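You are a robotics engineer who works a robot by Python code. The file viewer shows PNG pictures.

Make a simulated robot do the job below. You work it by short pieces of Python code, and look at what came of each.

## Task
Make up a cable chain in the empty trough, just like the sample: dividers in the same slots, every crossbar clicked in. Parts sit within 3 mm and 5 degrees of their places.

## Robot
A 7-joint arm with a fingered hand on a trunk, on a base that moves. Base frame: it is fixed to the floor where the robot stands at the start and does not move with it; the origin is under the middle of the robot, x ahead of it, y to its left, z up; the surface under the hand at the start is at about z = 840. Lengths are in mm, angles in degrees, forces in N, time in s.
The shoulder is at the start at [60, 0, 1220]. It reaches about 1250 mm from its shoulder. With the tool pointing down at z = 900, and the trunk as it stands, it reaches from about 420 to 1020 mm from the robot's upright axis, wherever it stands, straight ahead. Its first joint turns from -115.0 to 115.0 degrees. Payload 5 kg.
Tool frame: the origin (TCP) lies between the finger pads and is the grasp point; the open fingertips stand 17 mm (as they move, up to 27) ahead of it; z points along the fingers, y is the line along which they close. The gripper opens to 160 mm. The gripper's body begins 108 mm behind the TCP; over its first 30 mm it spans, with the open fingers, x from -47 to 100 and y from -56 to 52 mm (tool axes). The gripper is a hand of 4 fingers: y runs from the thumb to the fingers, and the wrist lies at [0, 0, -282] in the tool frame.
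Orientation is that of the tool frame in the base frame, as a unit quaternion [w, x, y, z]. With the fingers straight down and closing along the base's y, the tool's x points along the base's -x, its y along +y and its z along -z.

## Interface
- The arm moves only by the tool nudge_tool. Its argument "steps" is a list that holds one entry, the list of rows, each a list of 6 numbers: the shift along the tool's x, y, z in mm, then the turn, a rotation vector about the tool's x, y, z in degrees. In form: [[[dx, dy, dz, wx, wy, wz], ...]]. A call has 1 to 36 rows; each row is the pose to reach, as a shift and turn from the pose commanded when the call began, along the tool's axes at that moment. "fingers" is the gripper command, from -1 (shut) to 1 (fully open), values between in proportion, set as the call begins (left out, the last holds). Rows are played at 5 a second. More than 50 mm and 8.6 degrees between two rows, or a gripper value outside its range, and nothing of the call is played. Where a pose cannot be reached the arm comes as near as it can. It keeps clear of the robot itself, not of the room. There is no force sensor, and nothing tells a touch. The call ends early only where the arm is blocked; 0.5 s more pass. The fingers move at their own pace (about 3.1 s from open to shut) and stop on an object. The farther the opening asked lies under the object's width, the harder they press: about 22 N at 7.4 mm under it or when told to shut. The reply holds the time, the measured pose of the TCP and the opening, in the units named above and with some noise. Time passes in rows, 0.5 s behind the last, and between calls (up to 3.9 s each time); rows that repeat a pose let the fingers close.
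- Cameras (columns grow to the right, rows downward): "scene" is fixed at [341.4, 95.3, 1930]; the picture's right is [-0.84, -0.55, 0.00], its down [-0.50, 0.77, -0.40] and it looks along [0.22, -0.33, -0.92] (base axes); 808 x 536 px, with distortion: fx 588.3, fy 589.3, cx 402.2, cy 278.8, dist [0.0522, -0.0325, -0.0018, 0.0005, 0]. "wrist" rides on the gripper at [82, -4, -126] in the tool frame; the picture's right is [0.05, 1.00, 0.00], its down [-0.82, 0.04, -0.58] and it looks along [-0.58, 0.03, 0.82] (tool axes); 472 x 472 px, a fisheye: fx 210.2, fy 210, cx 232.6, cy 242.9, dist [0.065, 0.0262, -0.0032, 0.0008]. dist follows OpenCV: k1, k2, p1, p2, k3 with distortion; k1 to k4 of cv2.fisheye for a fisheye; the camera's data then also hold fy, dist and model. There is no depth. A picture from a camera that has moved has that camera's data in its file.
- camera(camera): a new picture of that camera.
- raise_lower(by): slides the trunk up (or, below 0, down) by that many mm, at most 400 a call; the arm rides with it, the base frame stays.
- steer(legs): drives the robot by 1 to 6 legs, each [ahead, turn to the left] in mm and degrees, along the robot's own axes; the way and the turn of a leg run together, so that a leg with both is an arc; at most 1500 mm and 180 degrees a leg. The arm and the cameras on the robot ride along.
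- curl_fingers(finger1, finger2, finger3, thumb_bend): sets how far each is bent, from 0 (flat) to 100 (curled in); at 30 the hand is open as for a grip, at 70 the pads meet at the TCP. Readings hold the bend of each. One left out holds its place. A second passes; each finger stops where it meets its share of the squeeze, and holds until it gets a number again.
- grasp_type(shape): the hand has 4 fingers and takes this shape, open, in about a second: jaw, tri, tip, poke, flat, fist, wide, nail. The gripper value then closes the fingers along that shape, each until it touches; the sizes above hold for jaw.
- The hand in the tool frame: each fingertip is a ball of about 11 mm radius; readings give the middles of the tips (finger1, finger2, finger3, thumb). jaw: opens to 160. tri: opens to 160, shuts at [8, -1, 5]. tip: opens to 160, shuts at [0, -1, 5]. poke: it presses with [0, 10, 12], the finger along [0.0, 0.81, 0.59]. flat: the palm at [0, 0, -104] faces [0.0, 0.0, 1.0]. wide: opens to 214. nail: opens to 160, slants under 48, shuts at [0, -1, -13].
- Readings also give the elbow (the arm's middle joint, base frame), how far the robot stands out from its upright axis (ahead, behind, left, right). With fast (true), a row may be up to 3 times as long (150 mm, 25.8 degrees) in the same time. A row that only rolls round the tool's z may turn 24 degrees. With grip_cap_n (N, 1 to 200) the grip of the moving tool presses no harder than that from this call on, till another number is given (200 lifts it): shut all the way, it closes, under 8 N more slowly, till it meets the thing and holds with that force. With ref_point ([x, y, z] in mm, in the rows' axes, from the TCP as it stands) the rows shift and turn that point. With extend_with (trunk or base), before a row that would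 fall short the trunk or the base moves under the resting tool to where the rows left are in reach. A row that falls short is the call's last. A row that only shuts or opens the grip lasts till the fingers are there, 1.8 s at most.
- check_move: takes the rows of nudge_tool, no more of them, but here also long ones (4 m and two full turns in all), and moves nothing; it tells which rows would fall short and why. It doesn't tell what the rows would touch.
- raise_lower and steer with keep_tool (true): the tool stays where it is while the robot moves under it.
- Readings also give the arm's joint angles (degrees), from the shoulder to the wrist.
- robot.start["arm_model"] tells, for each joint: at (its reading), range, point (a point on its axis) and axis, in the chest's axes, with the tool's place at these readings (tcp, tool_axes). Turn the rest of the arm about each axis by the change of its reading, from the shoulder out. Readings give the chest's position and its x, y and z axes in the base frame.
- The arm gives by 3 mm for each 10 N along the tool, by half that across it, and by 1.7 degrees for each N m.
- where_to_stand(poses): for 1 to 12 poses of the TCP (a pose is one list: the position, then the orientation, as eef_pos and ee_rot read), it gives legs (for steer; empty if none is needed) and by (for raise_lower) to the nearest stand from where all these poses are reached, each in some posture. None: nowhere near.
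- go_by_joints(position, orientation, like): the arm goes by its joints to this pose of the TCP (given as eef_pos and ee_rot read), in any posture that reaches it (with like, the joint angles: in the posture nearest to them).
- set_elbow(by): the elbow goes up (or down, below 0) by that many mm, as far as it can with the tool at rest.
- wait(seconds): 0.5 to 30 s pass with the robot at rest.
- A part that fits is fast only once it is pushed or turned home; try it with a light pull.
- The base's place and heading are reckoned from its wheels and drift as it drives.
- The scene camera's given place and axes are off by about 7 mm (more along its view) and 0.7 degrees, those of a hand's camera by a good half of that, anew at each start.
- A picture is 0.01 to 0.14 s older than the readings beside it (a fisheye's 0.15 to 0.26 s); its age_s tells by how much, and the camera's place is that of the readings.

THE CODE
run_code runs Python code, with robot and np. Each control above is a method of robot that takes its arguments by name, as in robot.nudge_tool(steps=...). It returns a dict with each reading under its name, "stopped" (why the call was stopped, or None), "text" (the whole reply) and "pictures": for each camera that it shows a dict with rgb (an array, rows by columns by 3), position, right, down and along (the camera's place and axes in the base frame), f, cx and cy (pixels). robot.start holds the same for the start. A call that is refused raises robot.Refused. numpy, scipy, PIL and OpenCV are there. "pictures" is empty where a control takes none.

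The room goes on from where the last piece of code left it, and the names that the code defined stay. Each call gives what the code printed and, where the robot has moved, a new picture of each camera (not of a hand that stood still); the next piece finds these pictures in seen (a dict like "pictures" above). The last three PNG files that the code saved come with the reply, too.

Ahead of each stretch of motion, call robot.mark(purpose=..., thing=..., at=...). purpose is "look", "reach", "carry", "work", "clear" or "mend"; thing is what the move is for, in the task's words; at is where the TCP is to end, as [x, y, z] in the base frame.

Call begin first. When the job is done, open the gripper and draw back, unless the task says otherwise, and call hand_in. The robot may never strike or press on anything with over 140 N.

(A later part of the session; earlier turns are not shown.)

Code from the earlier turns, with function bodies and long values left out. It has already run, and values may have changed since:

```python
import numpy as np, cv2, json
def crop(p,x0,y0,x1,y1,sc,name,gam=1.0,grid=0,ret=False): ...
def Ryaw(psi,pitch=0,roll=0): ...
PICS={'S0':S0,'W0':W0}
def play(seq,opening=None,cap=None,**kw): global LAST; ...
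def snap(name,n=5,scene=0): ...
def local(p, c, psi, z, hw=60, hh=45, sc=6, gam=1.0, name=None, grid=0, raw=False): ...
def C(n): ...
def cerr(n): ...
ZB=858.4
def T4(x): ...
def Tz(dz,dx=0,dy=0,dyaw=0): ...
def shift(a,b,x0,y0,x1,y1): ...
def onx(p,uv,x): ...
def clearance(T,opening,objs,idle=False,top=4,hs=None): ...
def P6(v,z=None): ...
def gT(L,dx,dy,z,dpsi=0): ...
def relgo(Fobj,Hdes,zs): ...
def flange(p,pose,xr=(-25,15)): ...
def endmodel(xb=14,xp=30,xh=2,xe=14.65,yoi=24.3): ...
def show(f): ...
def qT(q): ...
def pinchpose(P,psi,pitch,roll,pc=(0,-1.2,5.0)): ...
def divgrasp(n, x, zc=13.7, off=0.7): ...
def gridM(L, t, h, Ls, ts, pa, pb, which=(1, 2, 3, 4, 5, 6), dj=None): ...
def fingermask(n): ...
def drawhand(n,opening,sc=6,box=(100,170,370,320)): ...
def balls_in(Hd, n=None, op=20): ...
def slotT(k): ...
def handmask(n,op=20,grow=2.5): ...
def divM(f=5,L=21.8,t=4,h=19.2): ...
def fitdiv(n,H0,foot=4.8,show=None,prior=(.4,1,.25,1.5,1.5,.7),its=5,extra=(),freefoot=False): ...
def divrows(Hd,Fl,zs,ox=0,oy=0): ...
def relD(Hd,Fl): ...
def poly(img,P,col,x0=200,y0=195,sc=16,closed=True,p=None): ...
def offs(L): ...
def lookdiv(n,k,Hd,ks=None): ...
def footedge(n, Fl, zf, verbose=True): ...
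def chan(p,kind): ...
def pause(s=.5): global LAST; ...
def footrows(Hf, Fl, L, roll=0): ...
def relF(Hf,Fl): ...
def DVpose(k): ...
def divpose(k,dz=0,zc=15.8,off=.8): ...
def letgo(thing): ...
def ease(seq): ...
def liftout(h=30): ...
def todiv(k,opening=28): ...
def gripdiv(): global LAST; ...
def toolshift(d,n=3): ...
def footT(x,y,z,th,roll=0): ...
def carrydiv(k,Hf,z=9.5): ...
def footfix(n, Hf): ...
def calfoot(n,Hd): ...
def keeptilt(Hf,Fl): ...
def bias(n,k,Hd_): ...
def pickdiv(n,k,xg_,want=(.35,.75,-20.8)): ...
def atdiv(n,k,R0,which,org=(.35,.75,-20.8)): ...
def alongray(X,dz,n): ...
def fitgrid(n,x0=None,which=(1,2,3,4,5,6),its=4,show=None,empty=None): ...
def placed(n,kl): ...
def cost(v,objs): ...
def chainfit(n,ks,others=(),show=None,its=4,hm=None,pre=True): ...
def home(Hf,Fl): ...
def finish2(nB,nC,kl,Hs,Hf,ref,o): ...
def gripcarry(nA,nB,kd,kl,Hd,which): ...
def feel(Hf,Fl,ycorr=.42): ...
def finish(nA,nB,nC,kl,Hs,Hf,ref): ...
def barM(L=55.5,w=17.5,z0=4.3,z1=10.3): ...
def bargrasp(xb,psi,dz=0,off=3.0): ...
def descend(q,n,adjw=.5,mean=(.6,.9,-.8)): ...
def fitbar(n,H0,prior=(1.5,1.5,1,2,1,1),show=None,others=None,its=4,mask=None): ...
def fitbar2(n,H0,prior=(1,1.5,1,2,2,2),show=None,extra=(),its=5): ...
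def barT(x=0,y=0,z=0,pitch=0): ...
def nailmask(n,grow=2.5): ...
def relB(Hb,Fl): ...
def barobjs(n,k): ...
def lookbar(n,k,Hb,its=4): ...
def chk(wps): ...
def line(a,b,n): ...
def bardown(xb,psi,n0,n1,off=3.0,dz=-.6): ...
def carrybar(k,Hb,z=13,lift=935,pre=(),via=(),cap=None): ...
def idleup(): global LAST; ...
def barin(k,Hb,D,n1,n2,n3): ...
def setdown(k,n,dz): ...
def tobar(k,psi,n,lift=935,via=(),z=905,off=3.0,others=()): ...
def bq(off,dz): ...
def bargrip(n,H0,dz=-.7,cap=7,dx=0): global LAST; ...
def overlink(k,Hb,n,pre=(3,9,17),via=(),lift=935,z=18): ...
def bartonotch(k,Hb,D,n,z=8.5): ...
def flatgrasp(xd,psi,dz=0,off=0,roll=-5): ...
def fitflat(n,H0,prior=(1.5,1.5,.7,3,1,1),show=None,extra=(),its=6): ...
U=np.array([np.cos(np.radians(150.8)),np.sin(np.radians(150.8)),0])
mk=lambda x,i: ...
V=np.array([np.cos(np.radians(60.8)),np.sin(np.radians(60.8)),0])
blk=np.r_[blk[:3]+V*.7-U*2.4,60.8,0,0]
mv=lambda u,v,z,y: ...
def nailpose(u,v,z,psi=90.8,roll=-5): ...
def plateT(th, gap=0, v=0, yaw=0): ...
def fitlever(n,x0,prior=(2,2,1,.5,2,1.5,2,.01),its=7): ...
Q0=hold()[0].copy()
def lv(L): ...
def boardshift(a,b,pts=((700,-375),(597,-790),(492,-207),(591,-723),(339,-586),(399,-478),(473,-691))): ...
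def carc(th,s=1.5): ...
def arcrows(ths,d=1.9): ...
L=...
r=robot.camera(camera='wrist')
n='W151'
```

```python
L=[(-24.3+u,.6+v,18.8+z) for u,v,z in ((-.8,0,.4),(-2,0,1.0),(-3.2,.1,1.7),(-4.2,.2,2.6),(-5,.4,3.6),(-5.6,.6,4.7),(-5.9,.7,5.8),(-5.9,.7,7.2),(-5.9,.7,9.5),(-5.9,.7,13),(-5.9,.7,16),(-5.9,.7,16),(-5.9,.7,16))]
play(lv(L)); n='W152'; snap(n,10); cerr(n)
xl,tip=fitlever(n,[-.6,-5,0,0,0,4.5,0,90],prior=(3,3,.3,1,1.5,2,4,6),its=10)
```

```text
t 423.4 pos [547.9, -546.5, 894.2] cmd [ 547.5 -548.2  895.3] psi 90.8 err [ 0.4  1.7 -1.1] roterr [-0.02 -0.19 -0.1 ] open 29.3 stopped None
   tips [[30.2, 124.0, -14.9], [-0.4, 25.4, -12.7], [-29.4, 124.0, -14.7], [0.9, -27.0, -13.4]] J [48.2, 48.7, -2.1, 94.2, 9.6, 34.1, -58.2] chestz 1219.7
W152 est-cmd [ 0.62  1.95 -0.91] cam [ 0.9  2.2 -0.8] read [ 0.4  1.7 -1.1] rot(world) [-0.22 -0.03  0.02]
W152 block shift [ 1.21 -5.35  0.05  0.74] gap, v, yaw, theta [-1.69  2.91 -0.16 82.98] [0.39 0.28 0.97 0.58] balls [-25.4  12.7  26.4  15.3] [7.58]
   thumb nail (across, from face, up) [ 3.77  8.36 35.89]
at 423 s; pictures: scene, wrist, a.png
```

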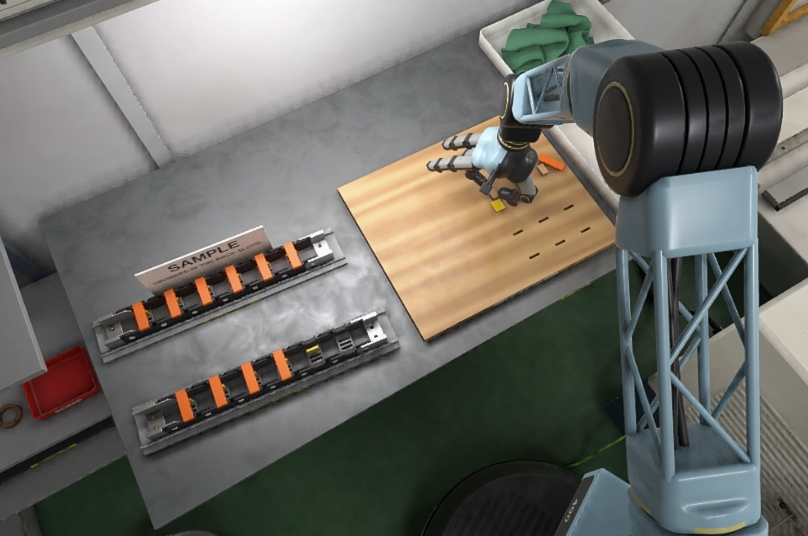

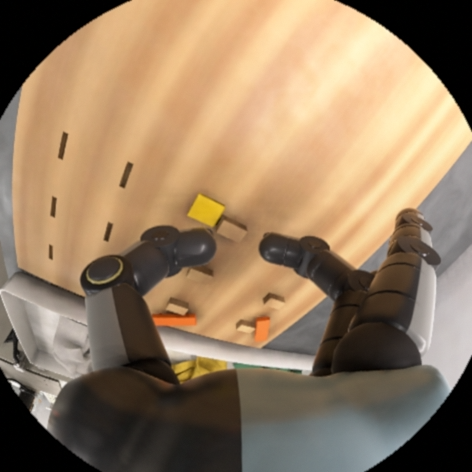

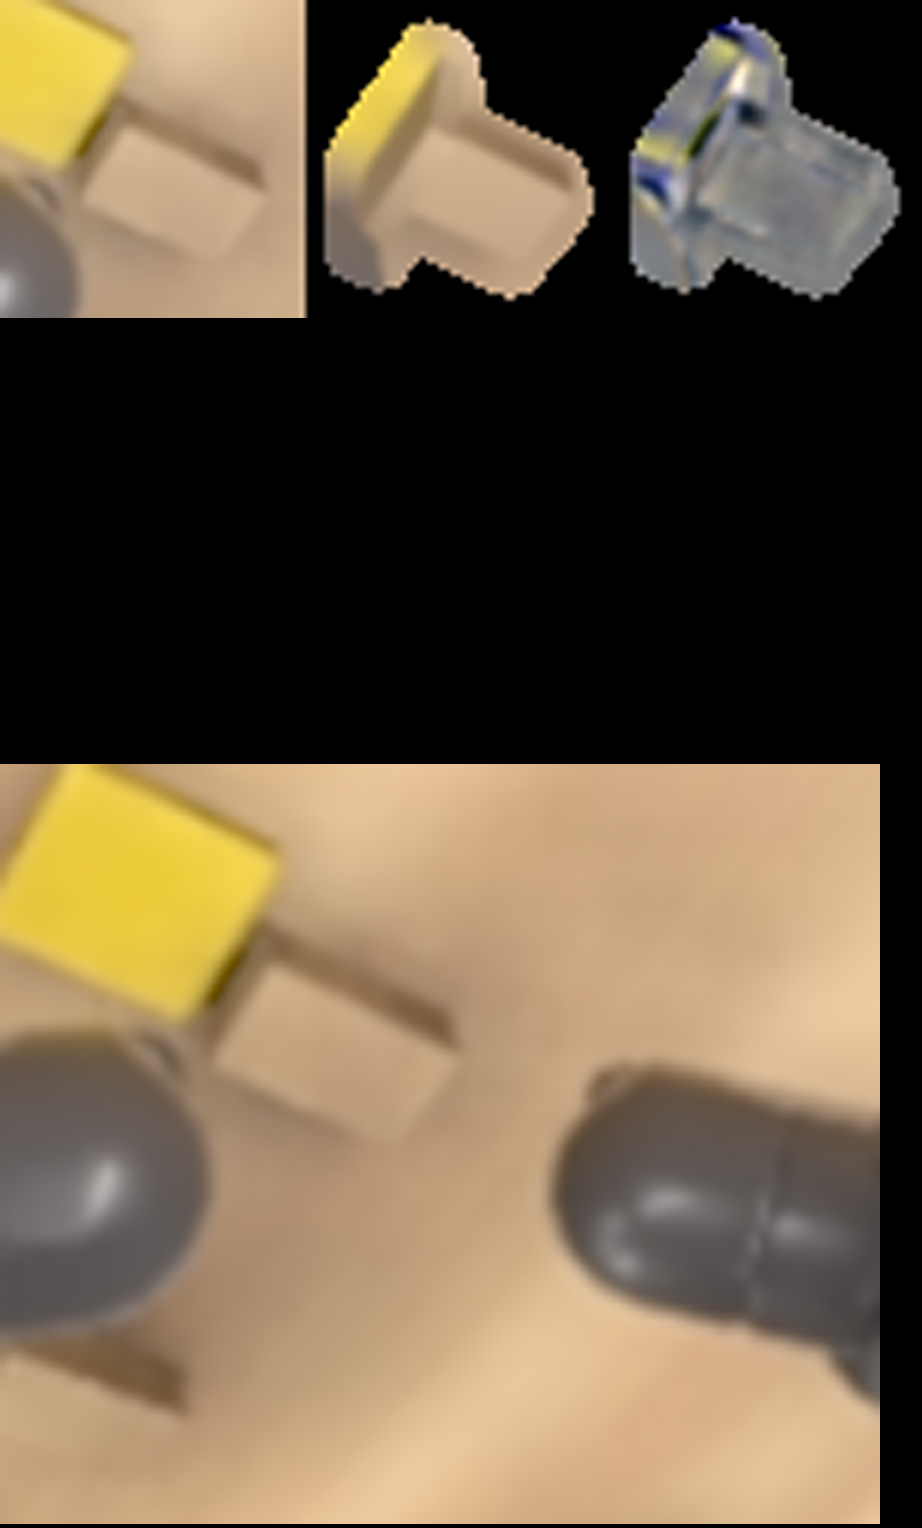

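```python
xl,tip=fitlever('W152',[.5,-5,0,0,4,4.5,0,0],prior=(3,3,.3,1,3,3,6,.01),its=10)
local(C('W152'),blk[:2]+U[:2]*15,60.8,ZB+4,25,32,14,gam=.9,grid=5,name='b.png')
```

```text
W152 block shift [ 1.24 -5.32  0.19  0.72] gap, v, yaw, theta [3.63 5.04 0.91 0.  ] [0.18 0.21 0.66 0.01] balls [-25.4  12.7  27.   13.3] [4.4]
   thumb nail (across, from face, up) [ 3.52  8.7  33.74]
at 423 s; pictures: a.png, b.png
```

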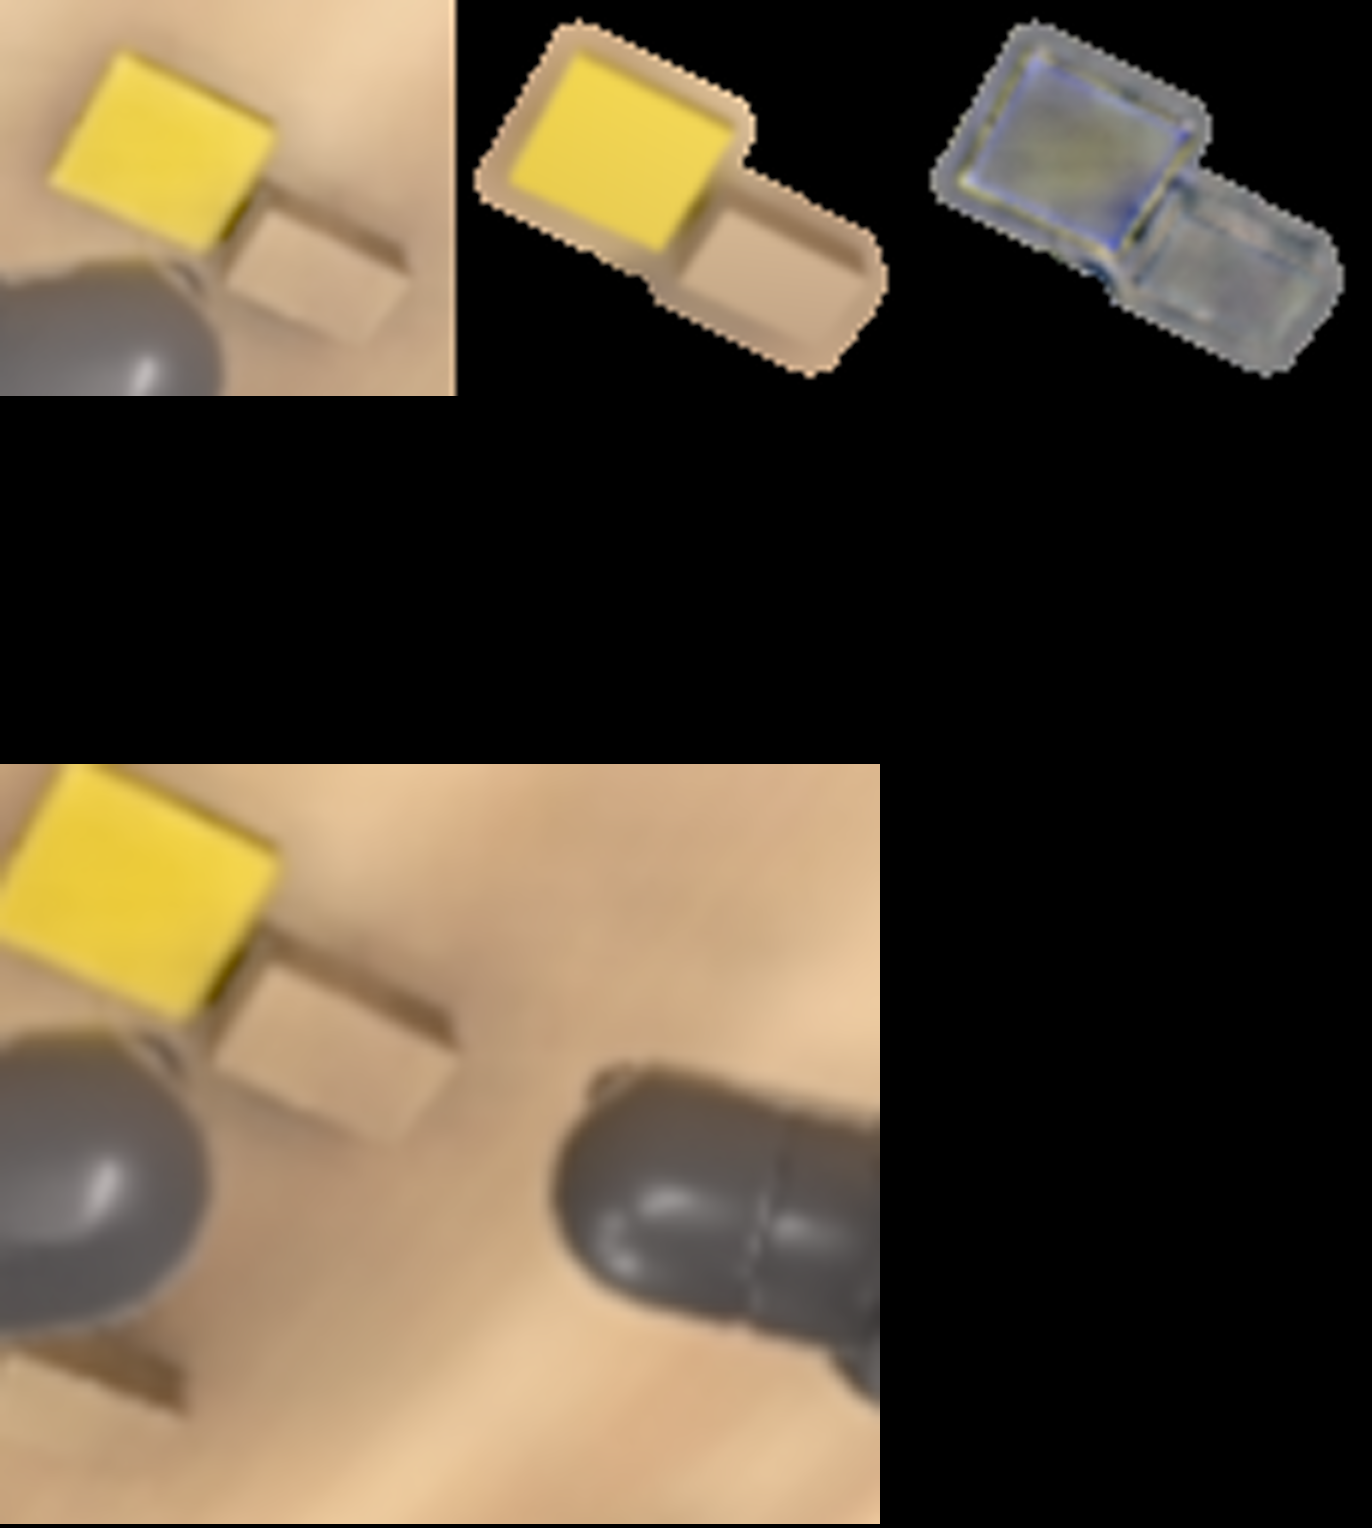

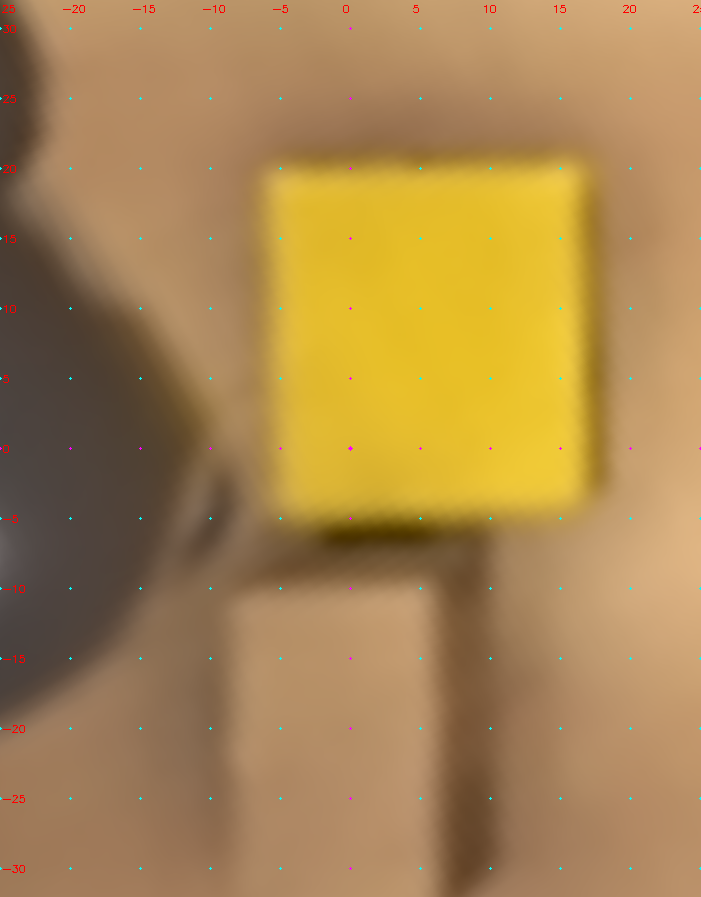

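```python
def lvr(L):
    # as lv, with a roll about the thumb nail
    out=[]; P0=Q0[:3]+Ryaw(*Q0[3:6])@np.array([0,-18.5,-.4])
    for u,v,z,ro in L: out.append(pinchpose(P0+U*u+V*v+[0,0,z],Q0[3],0,ro,pc=(0,-18.5,-.4)))
    return out
robot.mark(purpose='mend',thing='divider',at=[round(float(v),1) for v in lv([(-4,0,1)])[0][:3]])
L=[(-26,1.8,34,-5),(-16,3,29,-4.5),(-4,4.2,21,-4),(6,5,13,-3.3),(11,5.3,6,-2.8),(12,5.3,2.2,-2.8),(12,4.5,1.2,-2.8),(12,2.5,1.1,-2.8),(12,0,1.1,-2.8),(12,-2.5,1.1,-2.8),(12,-4.2,1.1,-2.8),(12,-4.6,1.1,-2.8),(11,-2.5,1.3,-3.2),(7,0,1.4,-4),(2,.3,1.3,-4.7),(-1.5,.3,1.1,-5),(-2.5,.3,1.0,-5),(-2.5,.3,1.0,-5),(-2.5,.3,1.0,-5)]
play(lvr(L)); n='W153'; snap(n,10); cerr(n)
xl,tip=fitlever(n,[.5,-5,0,.3,3.6,0,0,0],prior=(3,3,.3,1,3,4,10,.01),its=10)
```

```text
t 427.3 pos [523.5, -534.6, 859.5] cmd [ 522.8 -535.5  861.5] psi 90.8 err [ 0.7  0.9 -2. ] roterr [ 0.14 -0.04  0.07] open 29.3 stopped None
   tips [[30.2, 124.0, -14.9], [-0.4, 25.4, -12.7], [-29.4, 124.0, -14.7], [0.9, -27.0, -13.4]] J [49.7, 50.0, -1.2, 97.8, 9.5, 29.6, -59.5] chestz 1219.8
W153 est-cmd [ 0.83  1.56 -1.81] cam [ 1.   2.2 -1.7] read [ 0.7  0.9 -2. ] rot(world) [-0.03  0.17 -0.03]
W153 block shift [ 0.62 -5.8  -0.17  0.88] gap, v, yaw, theta [ 4.21  1.02  0.55 -0.  ] [0.18 0.27 0.75 0.01] balls [-24.5  12.7  26.3  13.9] [5.77]
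   thumb nail (across, from face, up) [ 3.69 36.01  0.11]
at 427 s; pictures: scene, wrist, a.png
```

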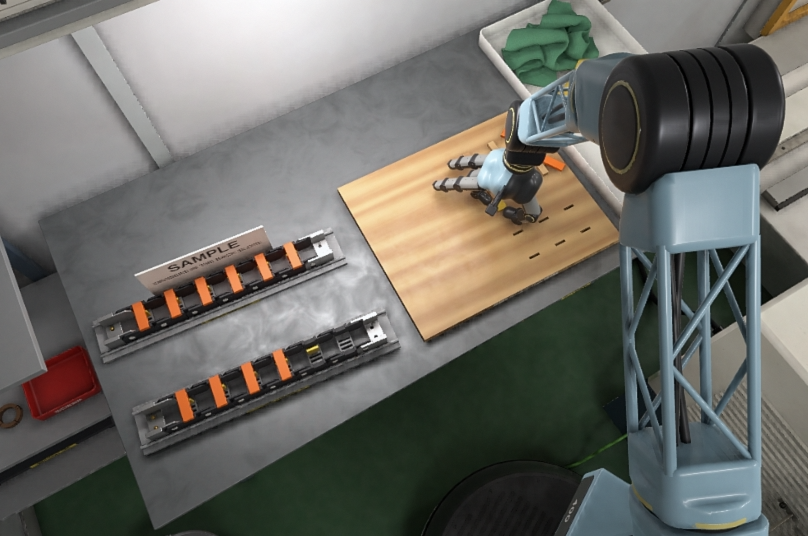

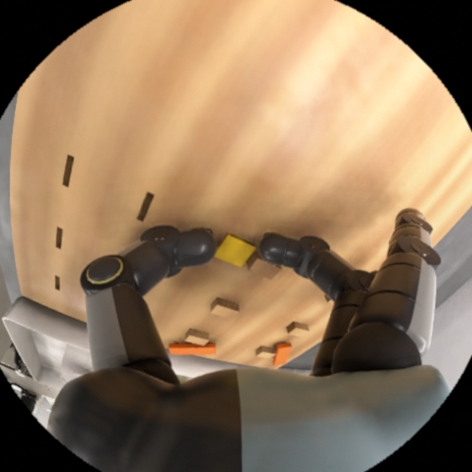

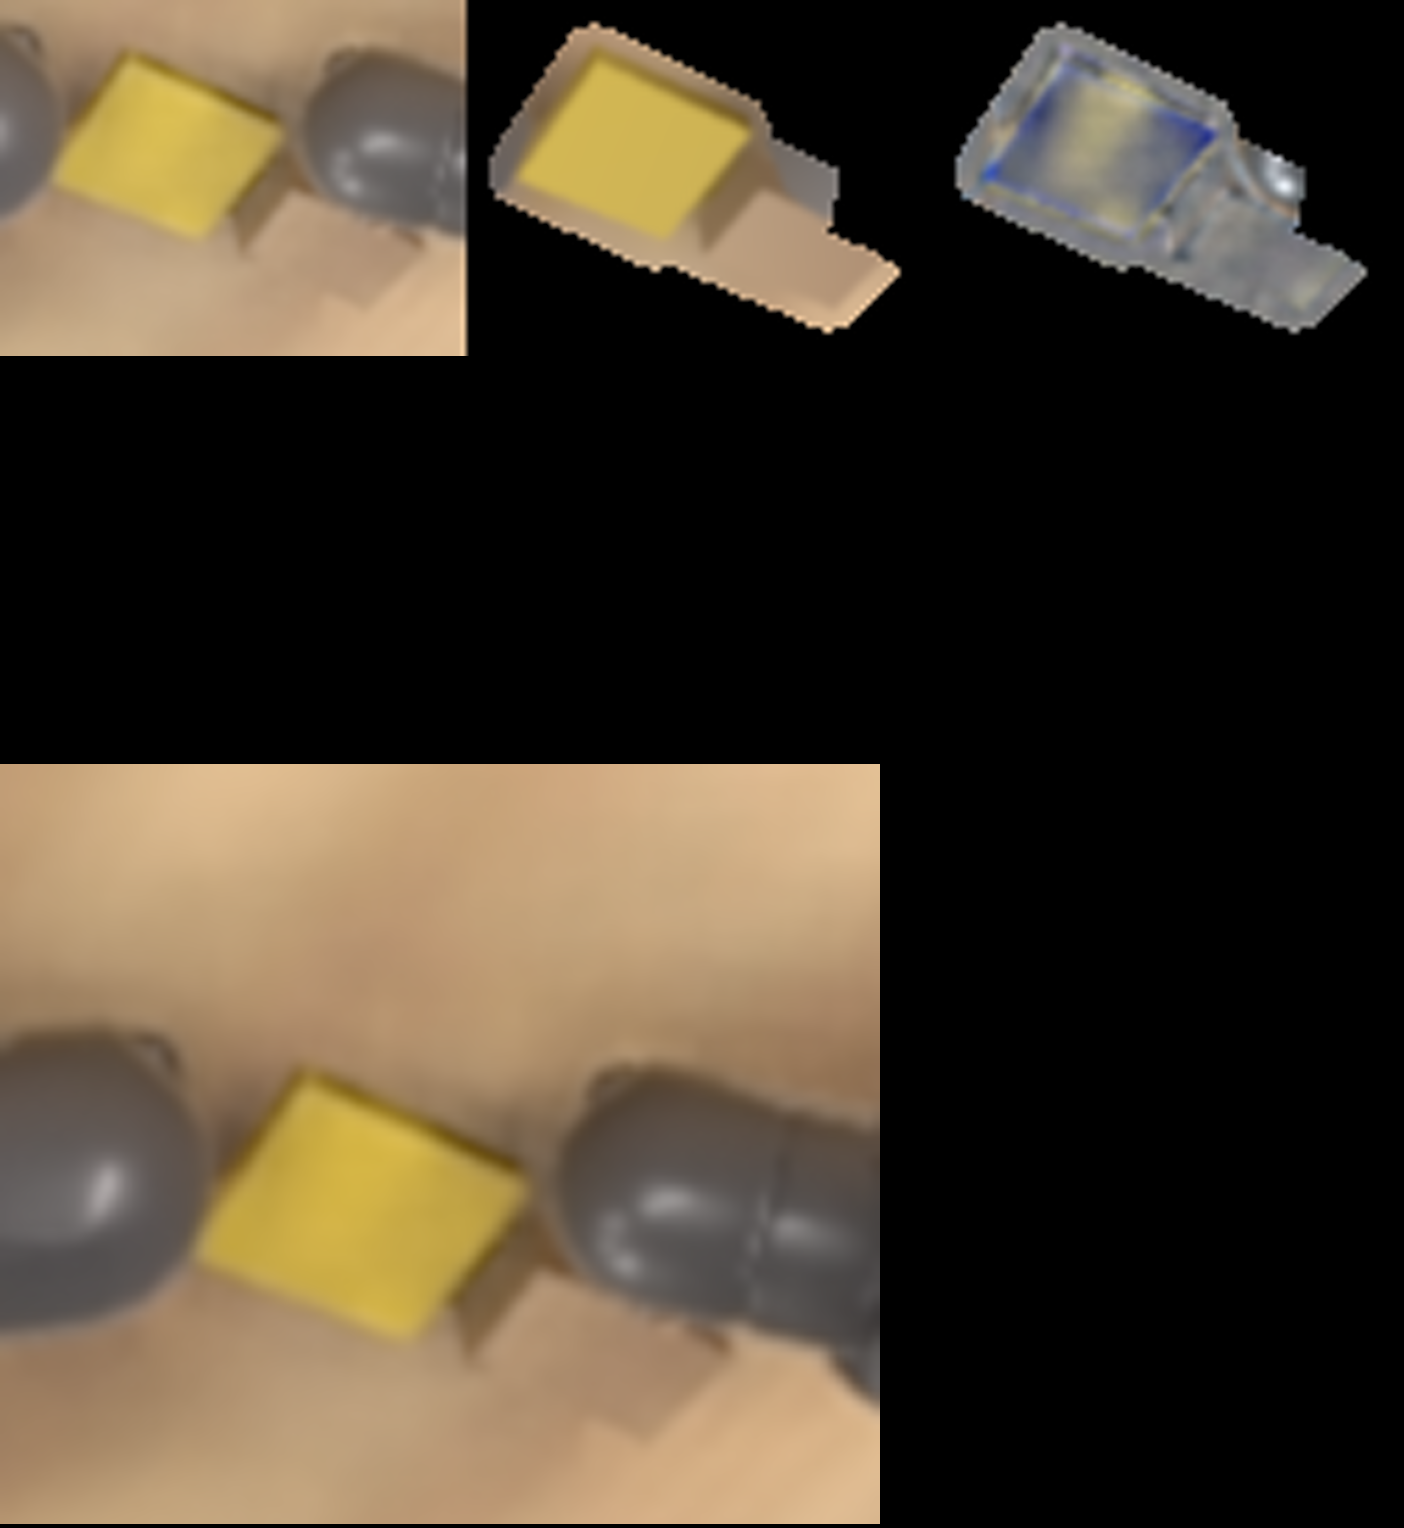

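```python
L=[(-3.8,1.4,1.7),(-5.8,1.8,1.8),(-7.5,1.7,1.8),(-9,1.6,1.8)]
P=[(24,1.7),(23.0,3.3),(22.0,5.3),(20.9,7.7),(19.6,10.6),(18.3,13.3),(16.6,15.6),(14.6,17.6),(12.4,19.1),(10.2,20.2),(8.7,20.7),(8.2,20.8),(8.2,20.8),(8.2,20.8)]
for i,(u,z) in enumerate(P): L.append((u-34.1,1.5-1.5*min(1,i/10),z+.1))
robot.mark(purpose='mend',thing='divider',at=[round(float(v),1) for v in lv([(-36,0,23)])[0][:3]])
play(lv(L)); pause(1.0); n='W154'; snap(n,10); cerr(n)
xl,tip=fitlever(n,[0,-6.3,0,.5,0,1.5,0,77],prior=(3,3,.3,1,1.5,3,3,15),its=12)
```

```text
t 431.2 pos [544.4, -545.5, 882.7] cmd [ 543.1 -547.2  881.4] psi 90.8 err [1.3 1.7 1.3] roterr [ 0.3  -0.03 -0.09] open 28.5 stopped None
   tips [[30.2, 124.0, -14.9], [-0.4, 25.4, -12.7], [-29.4, 124.0, -14.7], [-0.1, -26.7, -14.3]] J [48.6, 49.6, -1.8, 94.5, 9.1, 33.3, -58.1] chestz 1219.8
t 432.3 pos [544.4, -545.3, 882.6] cmd [ 543.1 -547.2  881.4] psi 90.8 err [1.3 1.9 1.2] roterr [ 0.3  -0.03 -0.09] open 28.8 stopped None
   tips [[30.2, 124.0, -14.9], [-0.4, 25.4, -12.7], [-29.4, 124.0, -14.7], [0.7, -27.1, -14.0]] J [48.6, 49.6, -1.8, 94.5, 9.1, 33.3, -58.1] chestz 1219.8
W154 est-cmd [0.85 2.35 0.53] cam [ 0.4  2.8 -0.2] read [1.3 1.9 1.2] rot(world) [-0.07  0.32  0.06]
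W154 block shift [ 0.97 -4.84 -0.    0.79] gap, v, yaw, theta [ 0.17 -0.59 -0.95 80.49] [0.55 0.47 1.35 0.97] balls [-25.4  12.7  26.2  14.9] [5.74]
   thumb nail (across, from face, up) [ 3.34 11.97 23.2 ]
at 432 s; pictures: scene, wrist, a.png
```

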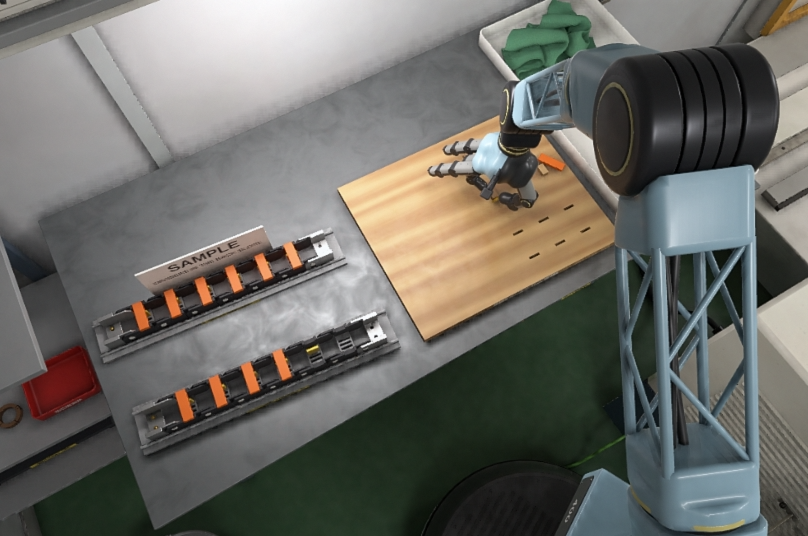

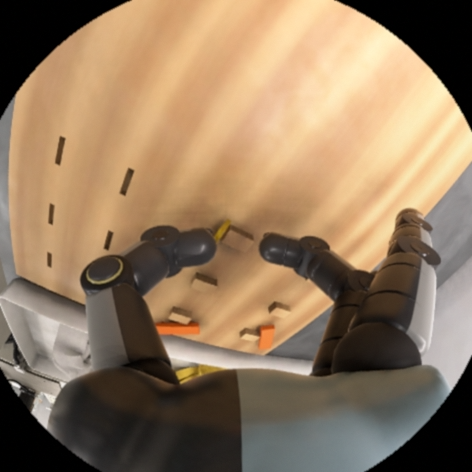

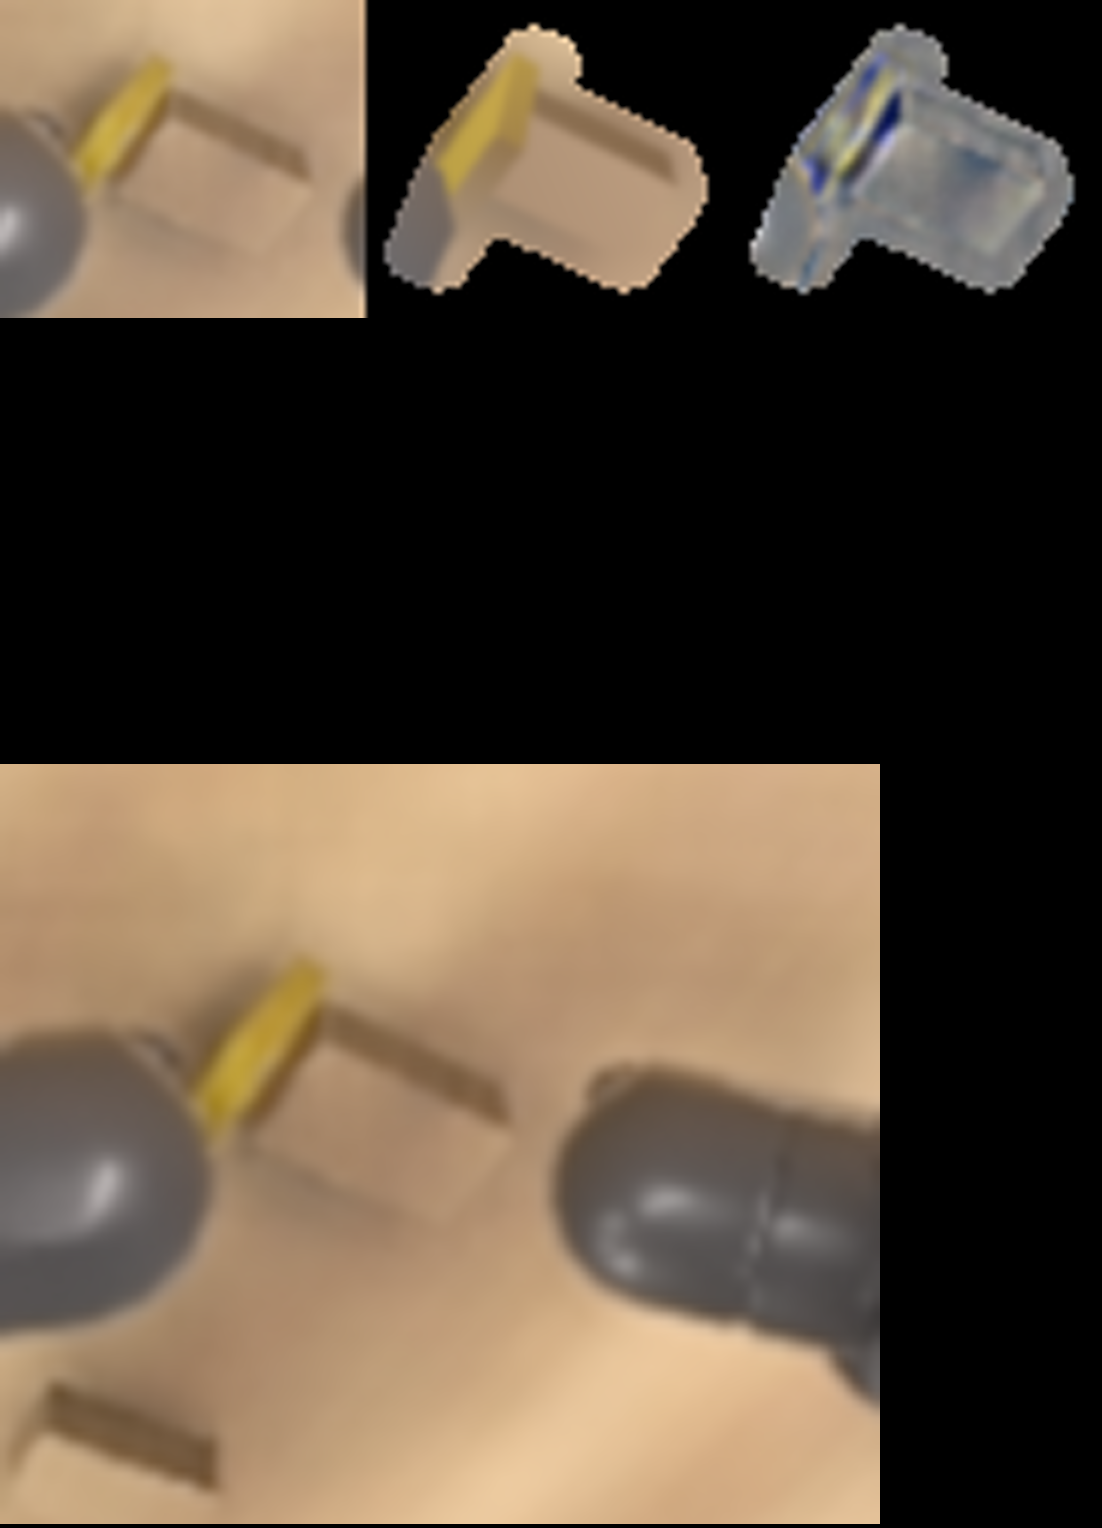

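```python
for th in (62,70):
    xl,tip=fitlever('W154',[1,-4.9,0,.6,0,.5,0,th],prior=(3,3,.3,1,1.0,3,3,15),its=12)
```

```text
W154 block shift [ 0.95 -5.4   0.05  0.66] gap, v, yaw, theta [ 0.05  0.22  1.96 60.32] [0.31 0.39 1.32 0.77] balls [-25.4  12.7  26.3  14.9] [5.73]
   thumb nail (across, from face, up) [ 3.25 12.63 23.13]
W154 block shift [ 1.03 -5.38  0.09  1.01] gap, v, yaw, theta [-0.22 -0.23  1.27 69.62] [0.43 0.47 1.38 1.06] balls [-25.4  12.7  26.5  15.1] [5.23]
   thumb nail (across, from face, up) [ 3.24 12.75 23.34]
at 432 s; pictures: a.png
```

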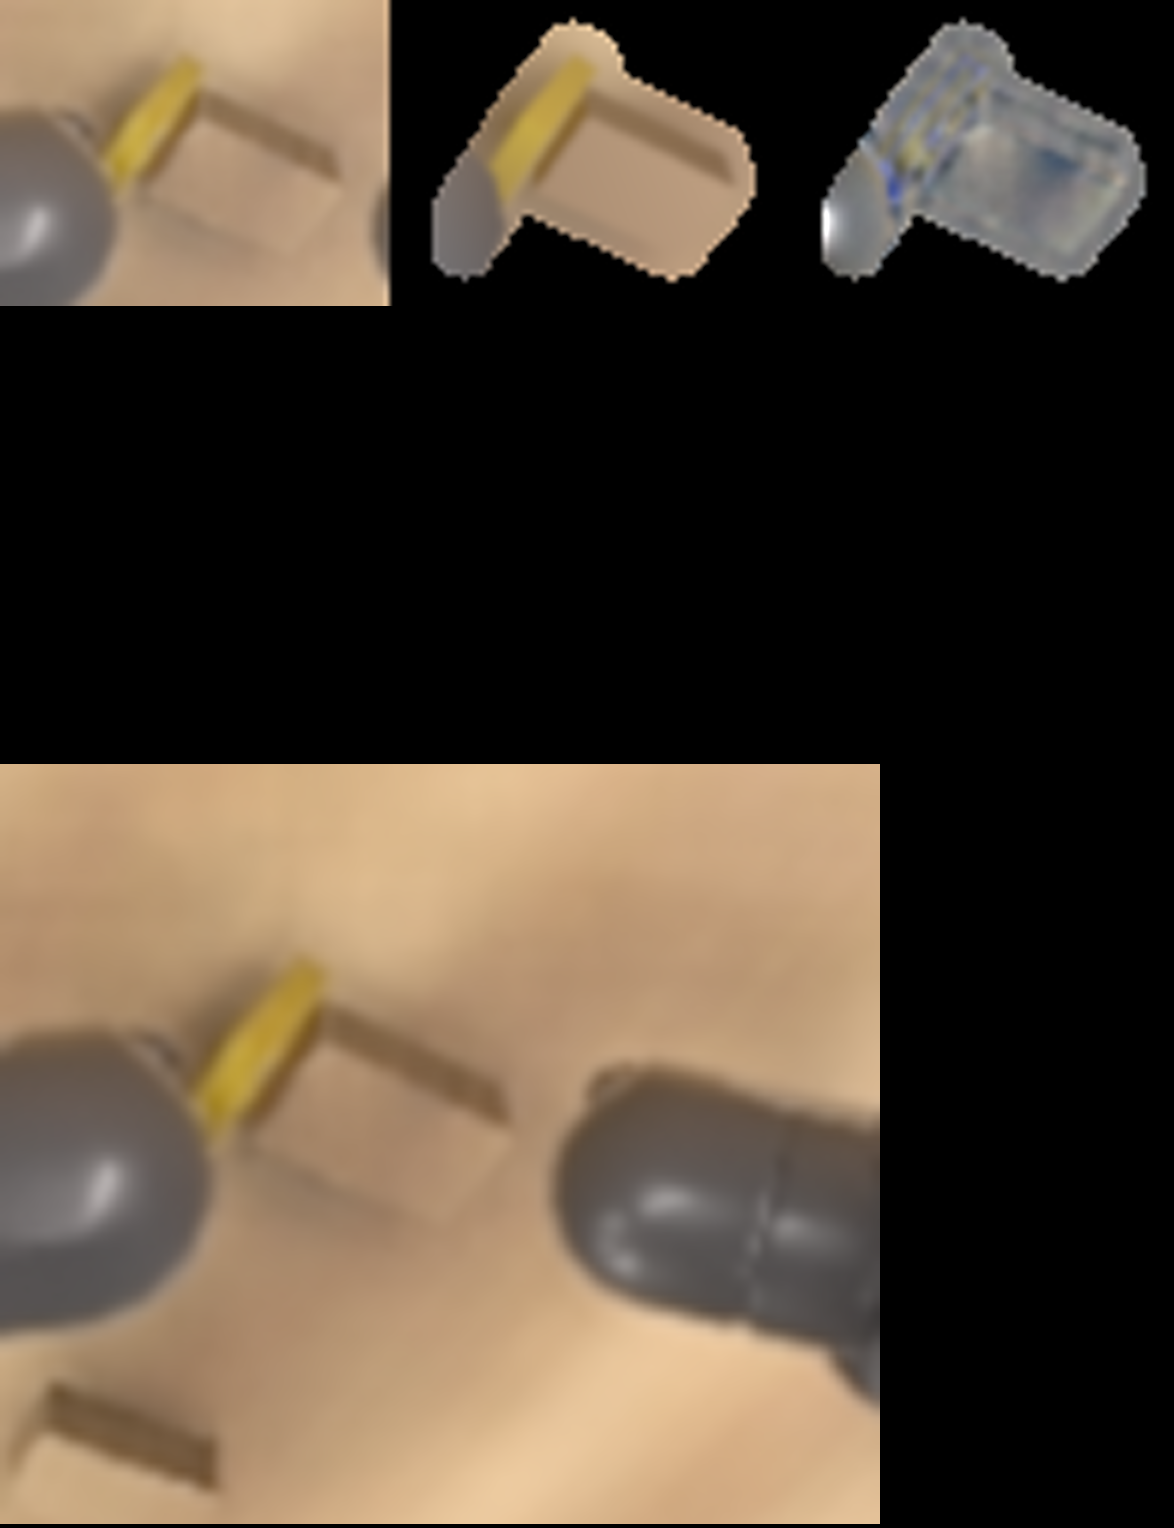

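```python
u0,z0=8.2-34.1,20.9
L=[(u0+u,0,z0+z) for u,z in ((-.8,.1),(-2.3,.3),(-4,.45),(-5.7,.5),(-7.4,.5),(-9,.4),(-10.5,.2),(-11.7,0),(-12.4,-.2),(-12.5,-.2),(-12.5,-.2),(-12.5,-.2))]
play(lv(L)); pause(.6); n='W155'; snap(n,10); cerr(n)
def plateT(th,gap=0,v=0,yaw=0):
    s,c=np.sin(np.radians(th)),np.cos(np.radians(th))
    if th<=90: return Tz(0,v,12+gap,yaw)@Tz(0,0,4*s)@T4(np.array([0,0,0,0,0,th]))@Tz(0,0,12.13)
    return Tz(0,v,12+gap,yaw)@Tz(0,0,8.2*np.tan(np.radians(th-90)))@T4(np.array([0,0,0,0,0,th]))@Tz(-4,0,12.13)
for th in (95,104):
    xl,tip=fitlever(n,[1,-5.4,0,.8,0,0,0,th],prior=(3,3,.3,1,1.0,3,3,15),its=10)
```

```text
t 434.9 pos [555.4, -550.9, 883.0] cmd [ 554.  -553.3  881.2] psi 90.8 err [1.4 2.4 1.8] roterr [ 0.38 -0.11 -0.1 ] open 29.3 stopped None
   tips [[30.2, 124.0, -14.9], [-0.4, 25.4, -12.7], [-29.4, 124.0, -14.7], [0.7, -27.1, -14.0]] J [48.0, 50.6, -2.1, 92.1, 8.9, 34.7, -57.3] chestz 1219.8
t 435.6 pos [555.0, -551.0, 883.3] cmd [ 554.  -553.3  881.2] psi 90.8 err [1.  2.3 2.1] roterr [ 0.46 -0.03 -0.09] open 29.2 stopped None
   tips [[30.2, 124.0, -14.9], [-0.4, 25.4, -12.7], [-29.4, 124.0, -14.7], [0.7, -27.1, -14.0]] J [48.0, 50.5, -2.1, 92.1, 8.9, 34.7, -57.3] chestz 1219.8
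W155 est-cmd [1.32 2.31 2.67] cam [1.7 2.3 3.2] read [1.  2.3 2.1] rot(world) [-0.08  0.5   0.02]
W155 block shift [ 1.6  -4.97  0.02  0.99] gap, v, yaw, theta [-0.15 -1.16  2.86 95.54] [0.46 0.43 1.91 1.05] balls [-25.4  12.7  27.2  12.3] [6.07]
   thumb nail (across, from face, up) [ 2.4  -0.17 22.56]
W155 block shift [ 1.55 -4.97 -0.01  1.03] gap, v, yaw, theta [-0.11 -1.2   2.43 95.62] [0.47 0.43 1.98 1.08] balls [-25.4  12.7  27.   12.7] [6.04]
   thumb nail (across, from face, up) [ 2.5  -0.25 22.97]
at 436 s; pictures: scene, wrist, a.png
```

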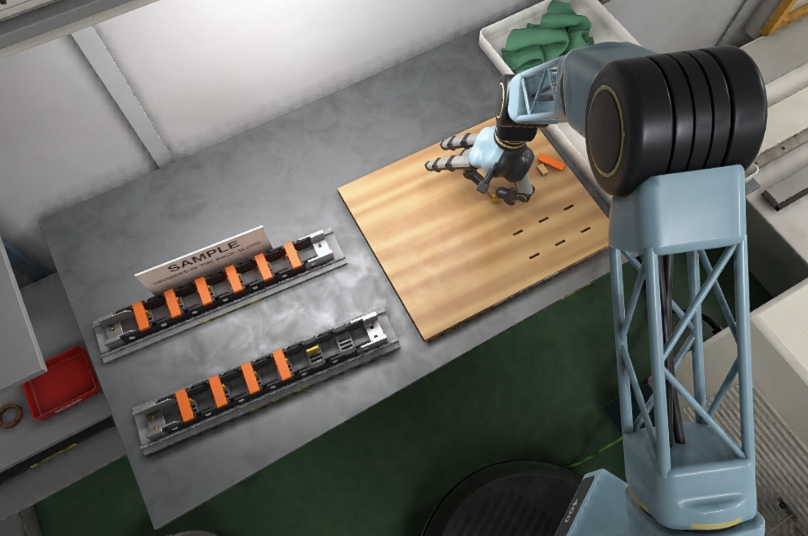

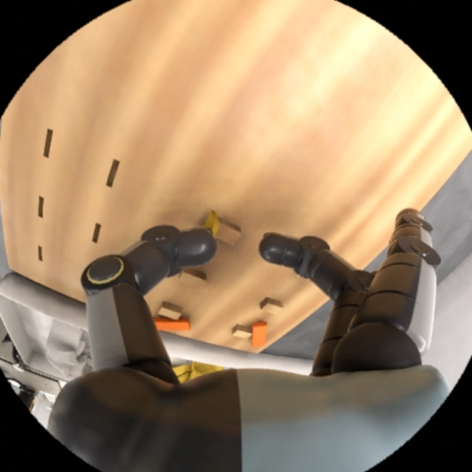

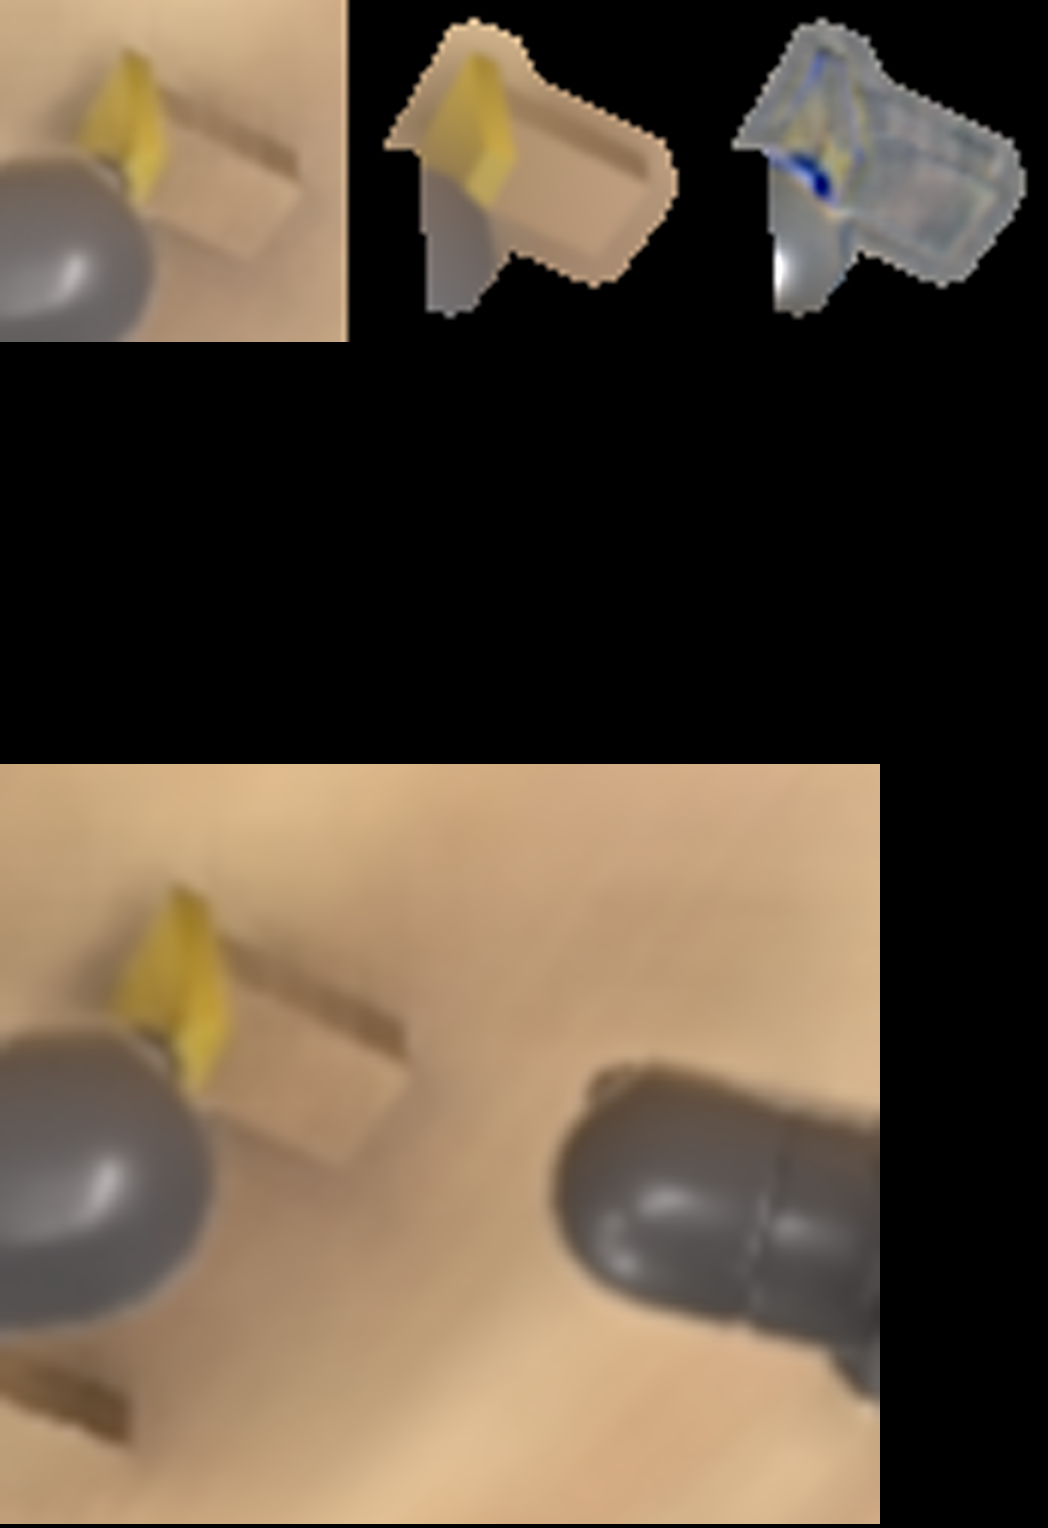

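```python
u1,z1=u0-12.5,z0-.2
L=[(u1+u,0,z1+z) for u,z in ((-.7,.2),(-1.8,.4),(-2.8,.6),(-3.4,.7),(-3.5,.7),(-3.5,.7),(-3.5,.7))]
play(lv(L)); n='W156'; snap(n,10); cerr(n)
for th in (98,108):
    xl,tip=fitlever(n,[1.3,-5.2,0,.9,0,-1,0,th],prior=(3,3,.3,1,1.0,3,3,15),its=10)
```

```text
t 437.1 pos [557.4, -553.3, 882.1] cmd [ 557.1 -555.   881.9] psi 90.8 err [0.3 1.7 0.2] roterr [ 0.22  0.21 -0.08] open 29.2 stopped None
   tips [[30.2, 124.0, -14.9], [-0.4, 25.4, -12.7], [-29.4, 124.0, -14.7], [0.7, -27.1, -14.0]] J [48.2, 50.9, -1.8, 91.6, 9.0, 34.8, -57.4] chestz 1219.7
W156 est-cmd [ 0.71  2.21 -0.35] cam [ 1.1  2.7 -0.9] read [0.3 1.7 0.2] rot(world) [0.08 0.22 0.02]
W156 block shift [ 0.21 -5.04 -0.07  1.  ] gap, v, yaw, theta [-2.99 -1.96 -2.16 81.62] [0.39 0.39 1.68 1.15] balls [-25.4  12.7  27.   13.3] [5.86]
   thumb nail (across, from face, up) [ 3.4  -3.19 21.23]
W156 block shift [ 0.28 -4.92 -0.02  0.67] gap, v, yaw, theta [-2.35 -1.77 -0.87 83.94] [0.44 0.42 2.04 1.44] balls [-25.4  12.7  27.1  13. ] [6.63]
   thumb nail (across, from face, up) [ 3.24 -3.22 20.86]
at 437 s; pictures: scene, wrist, a.png
```

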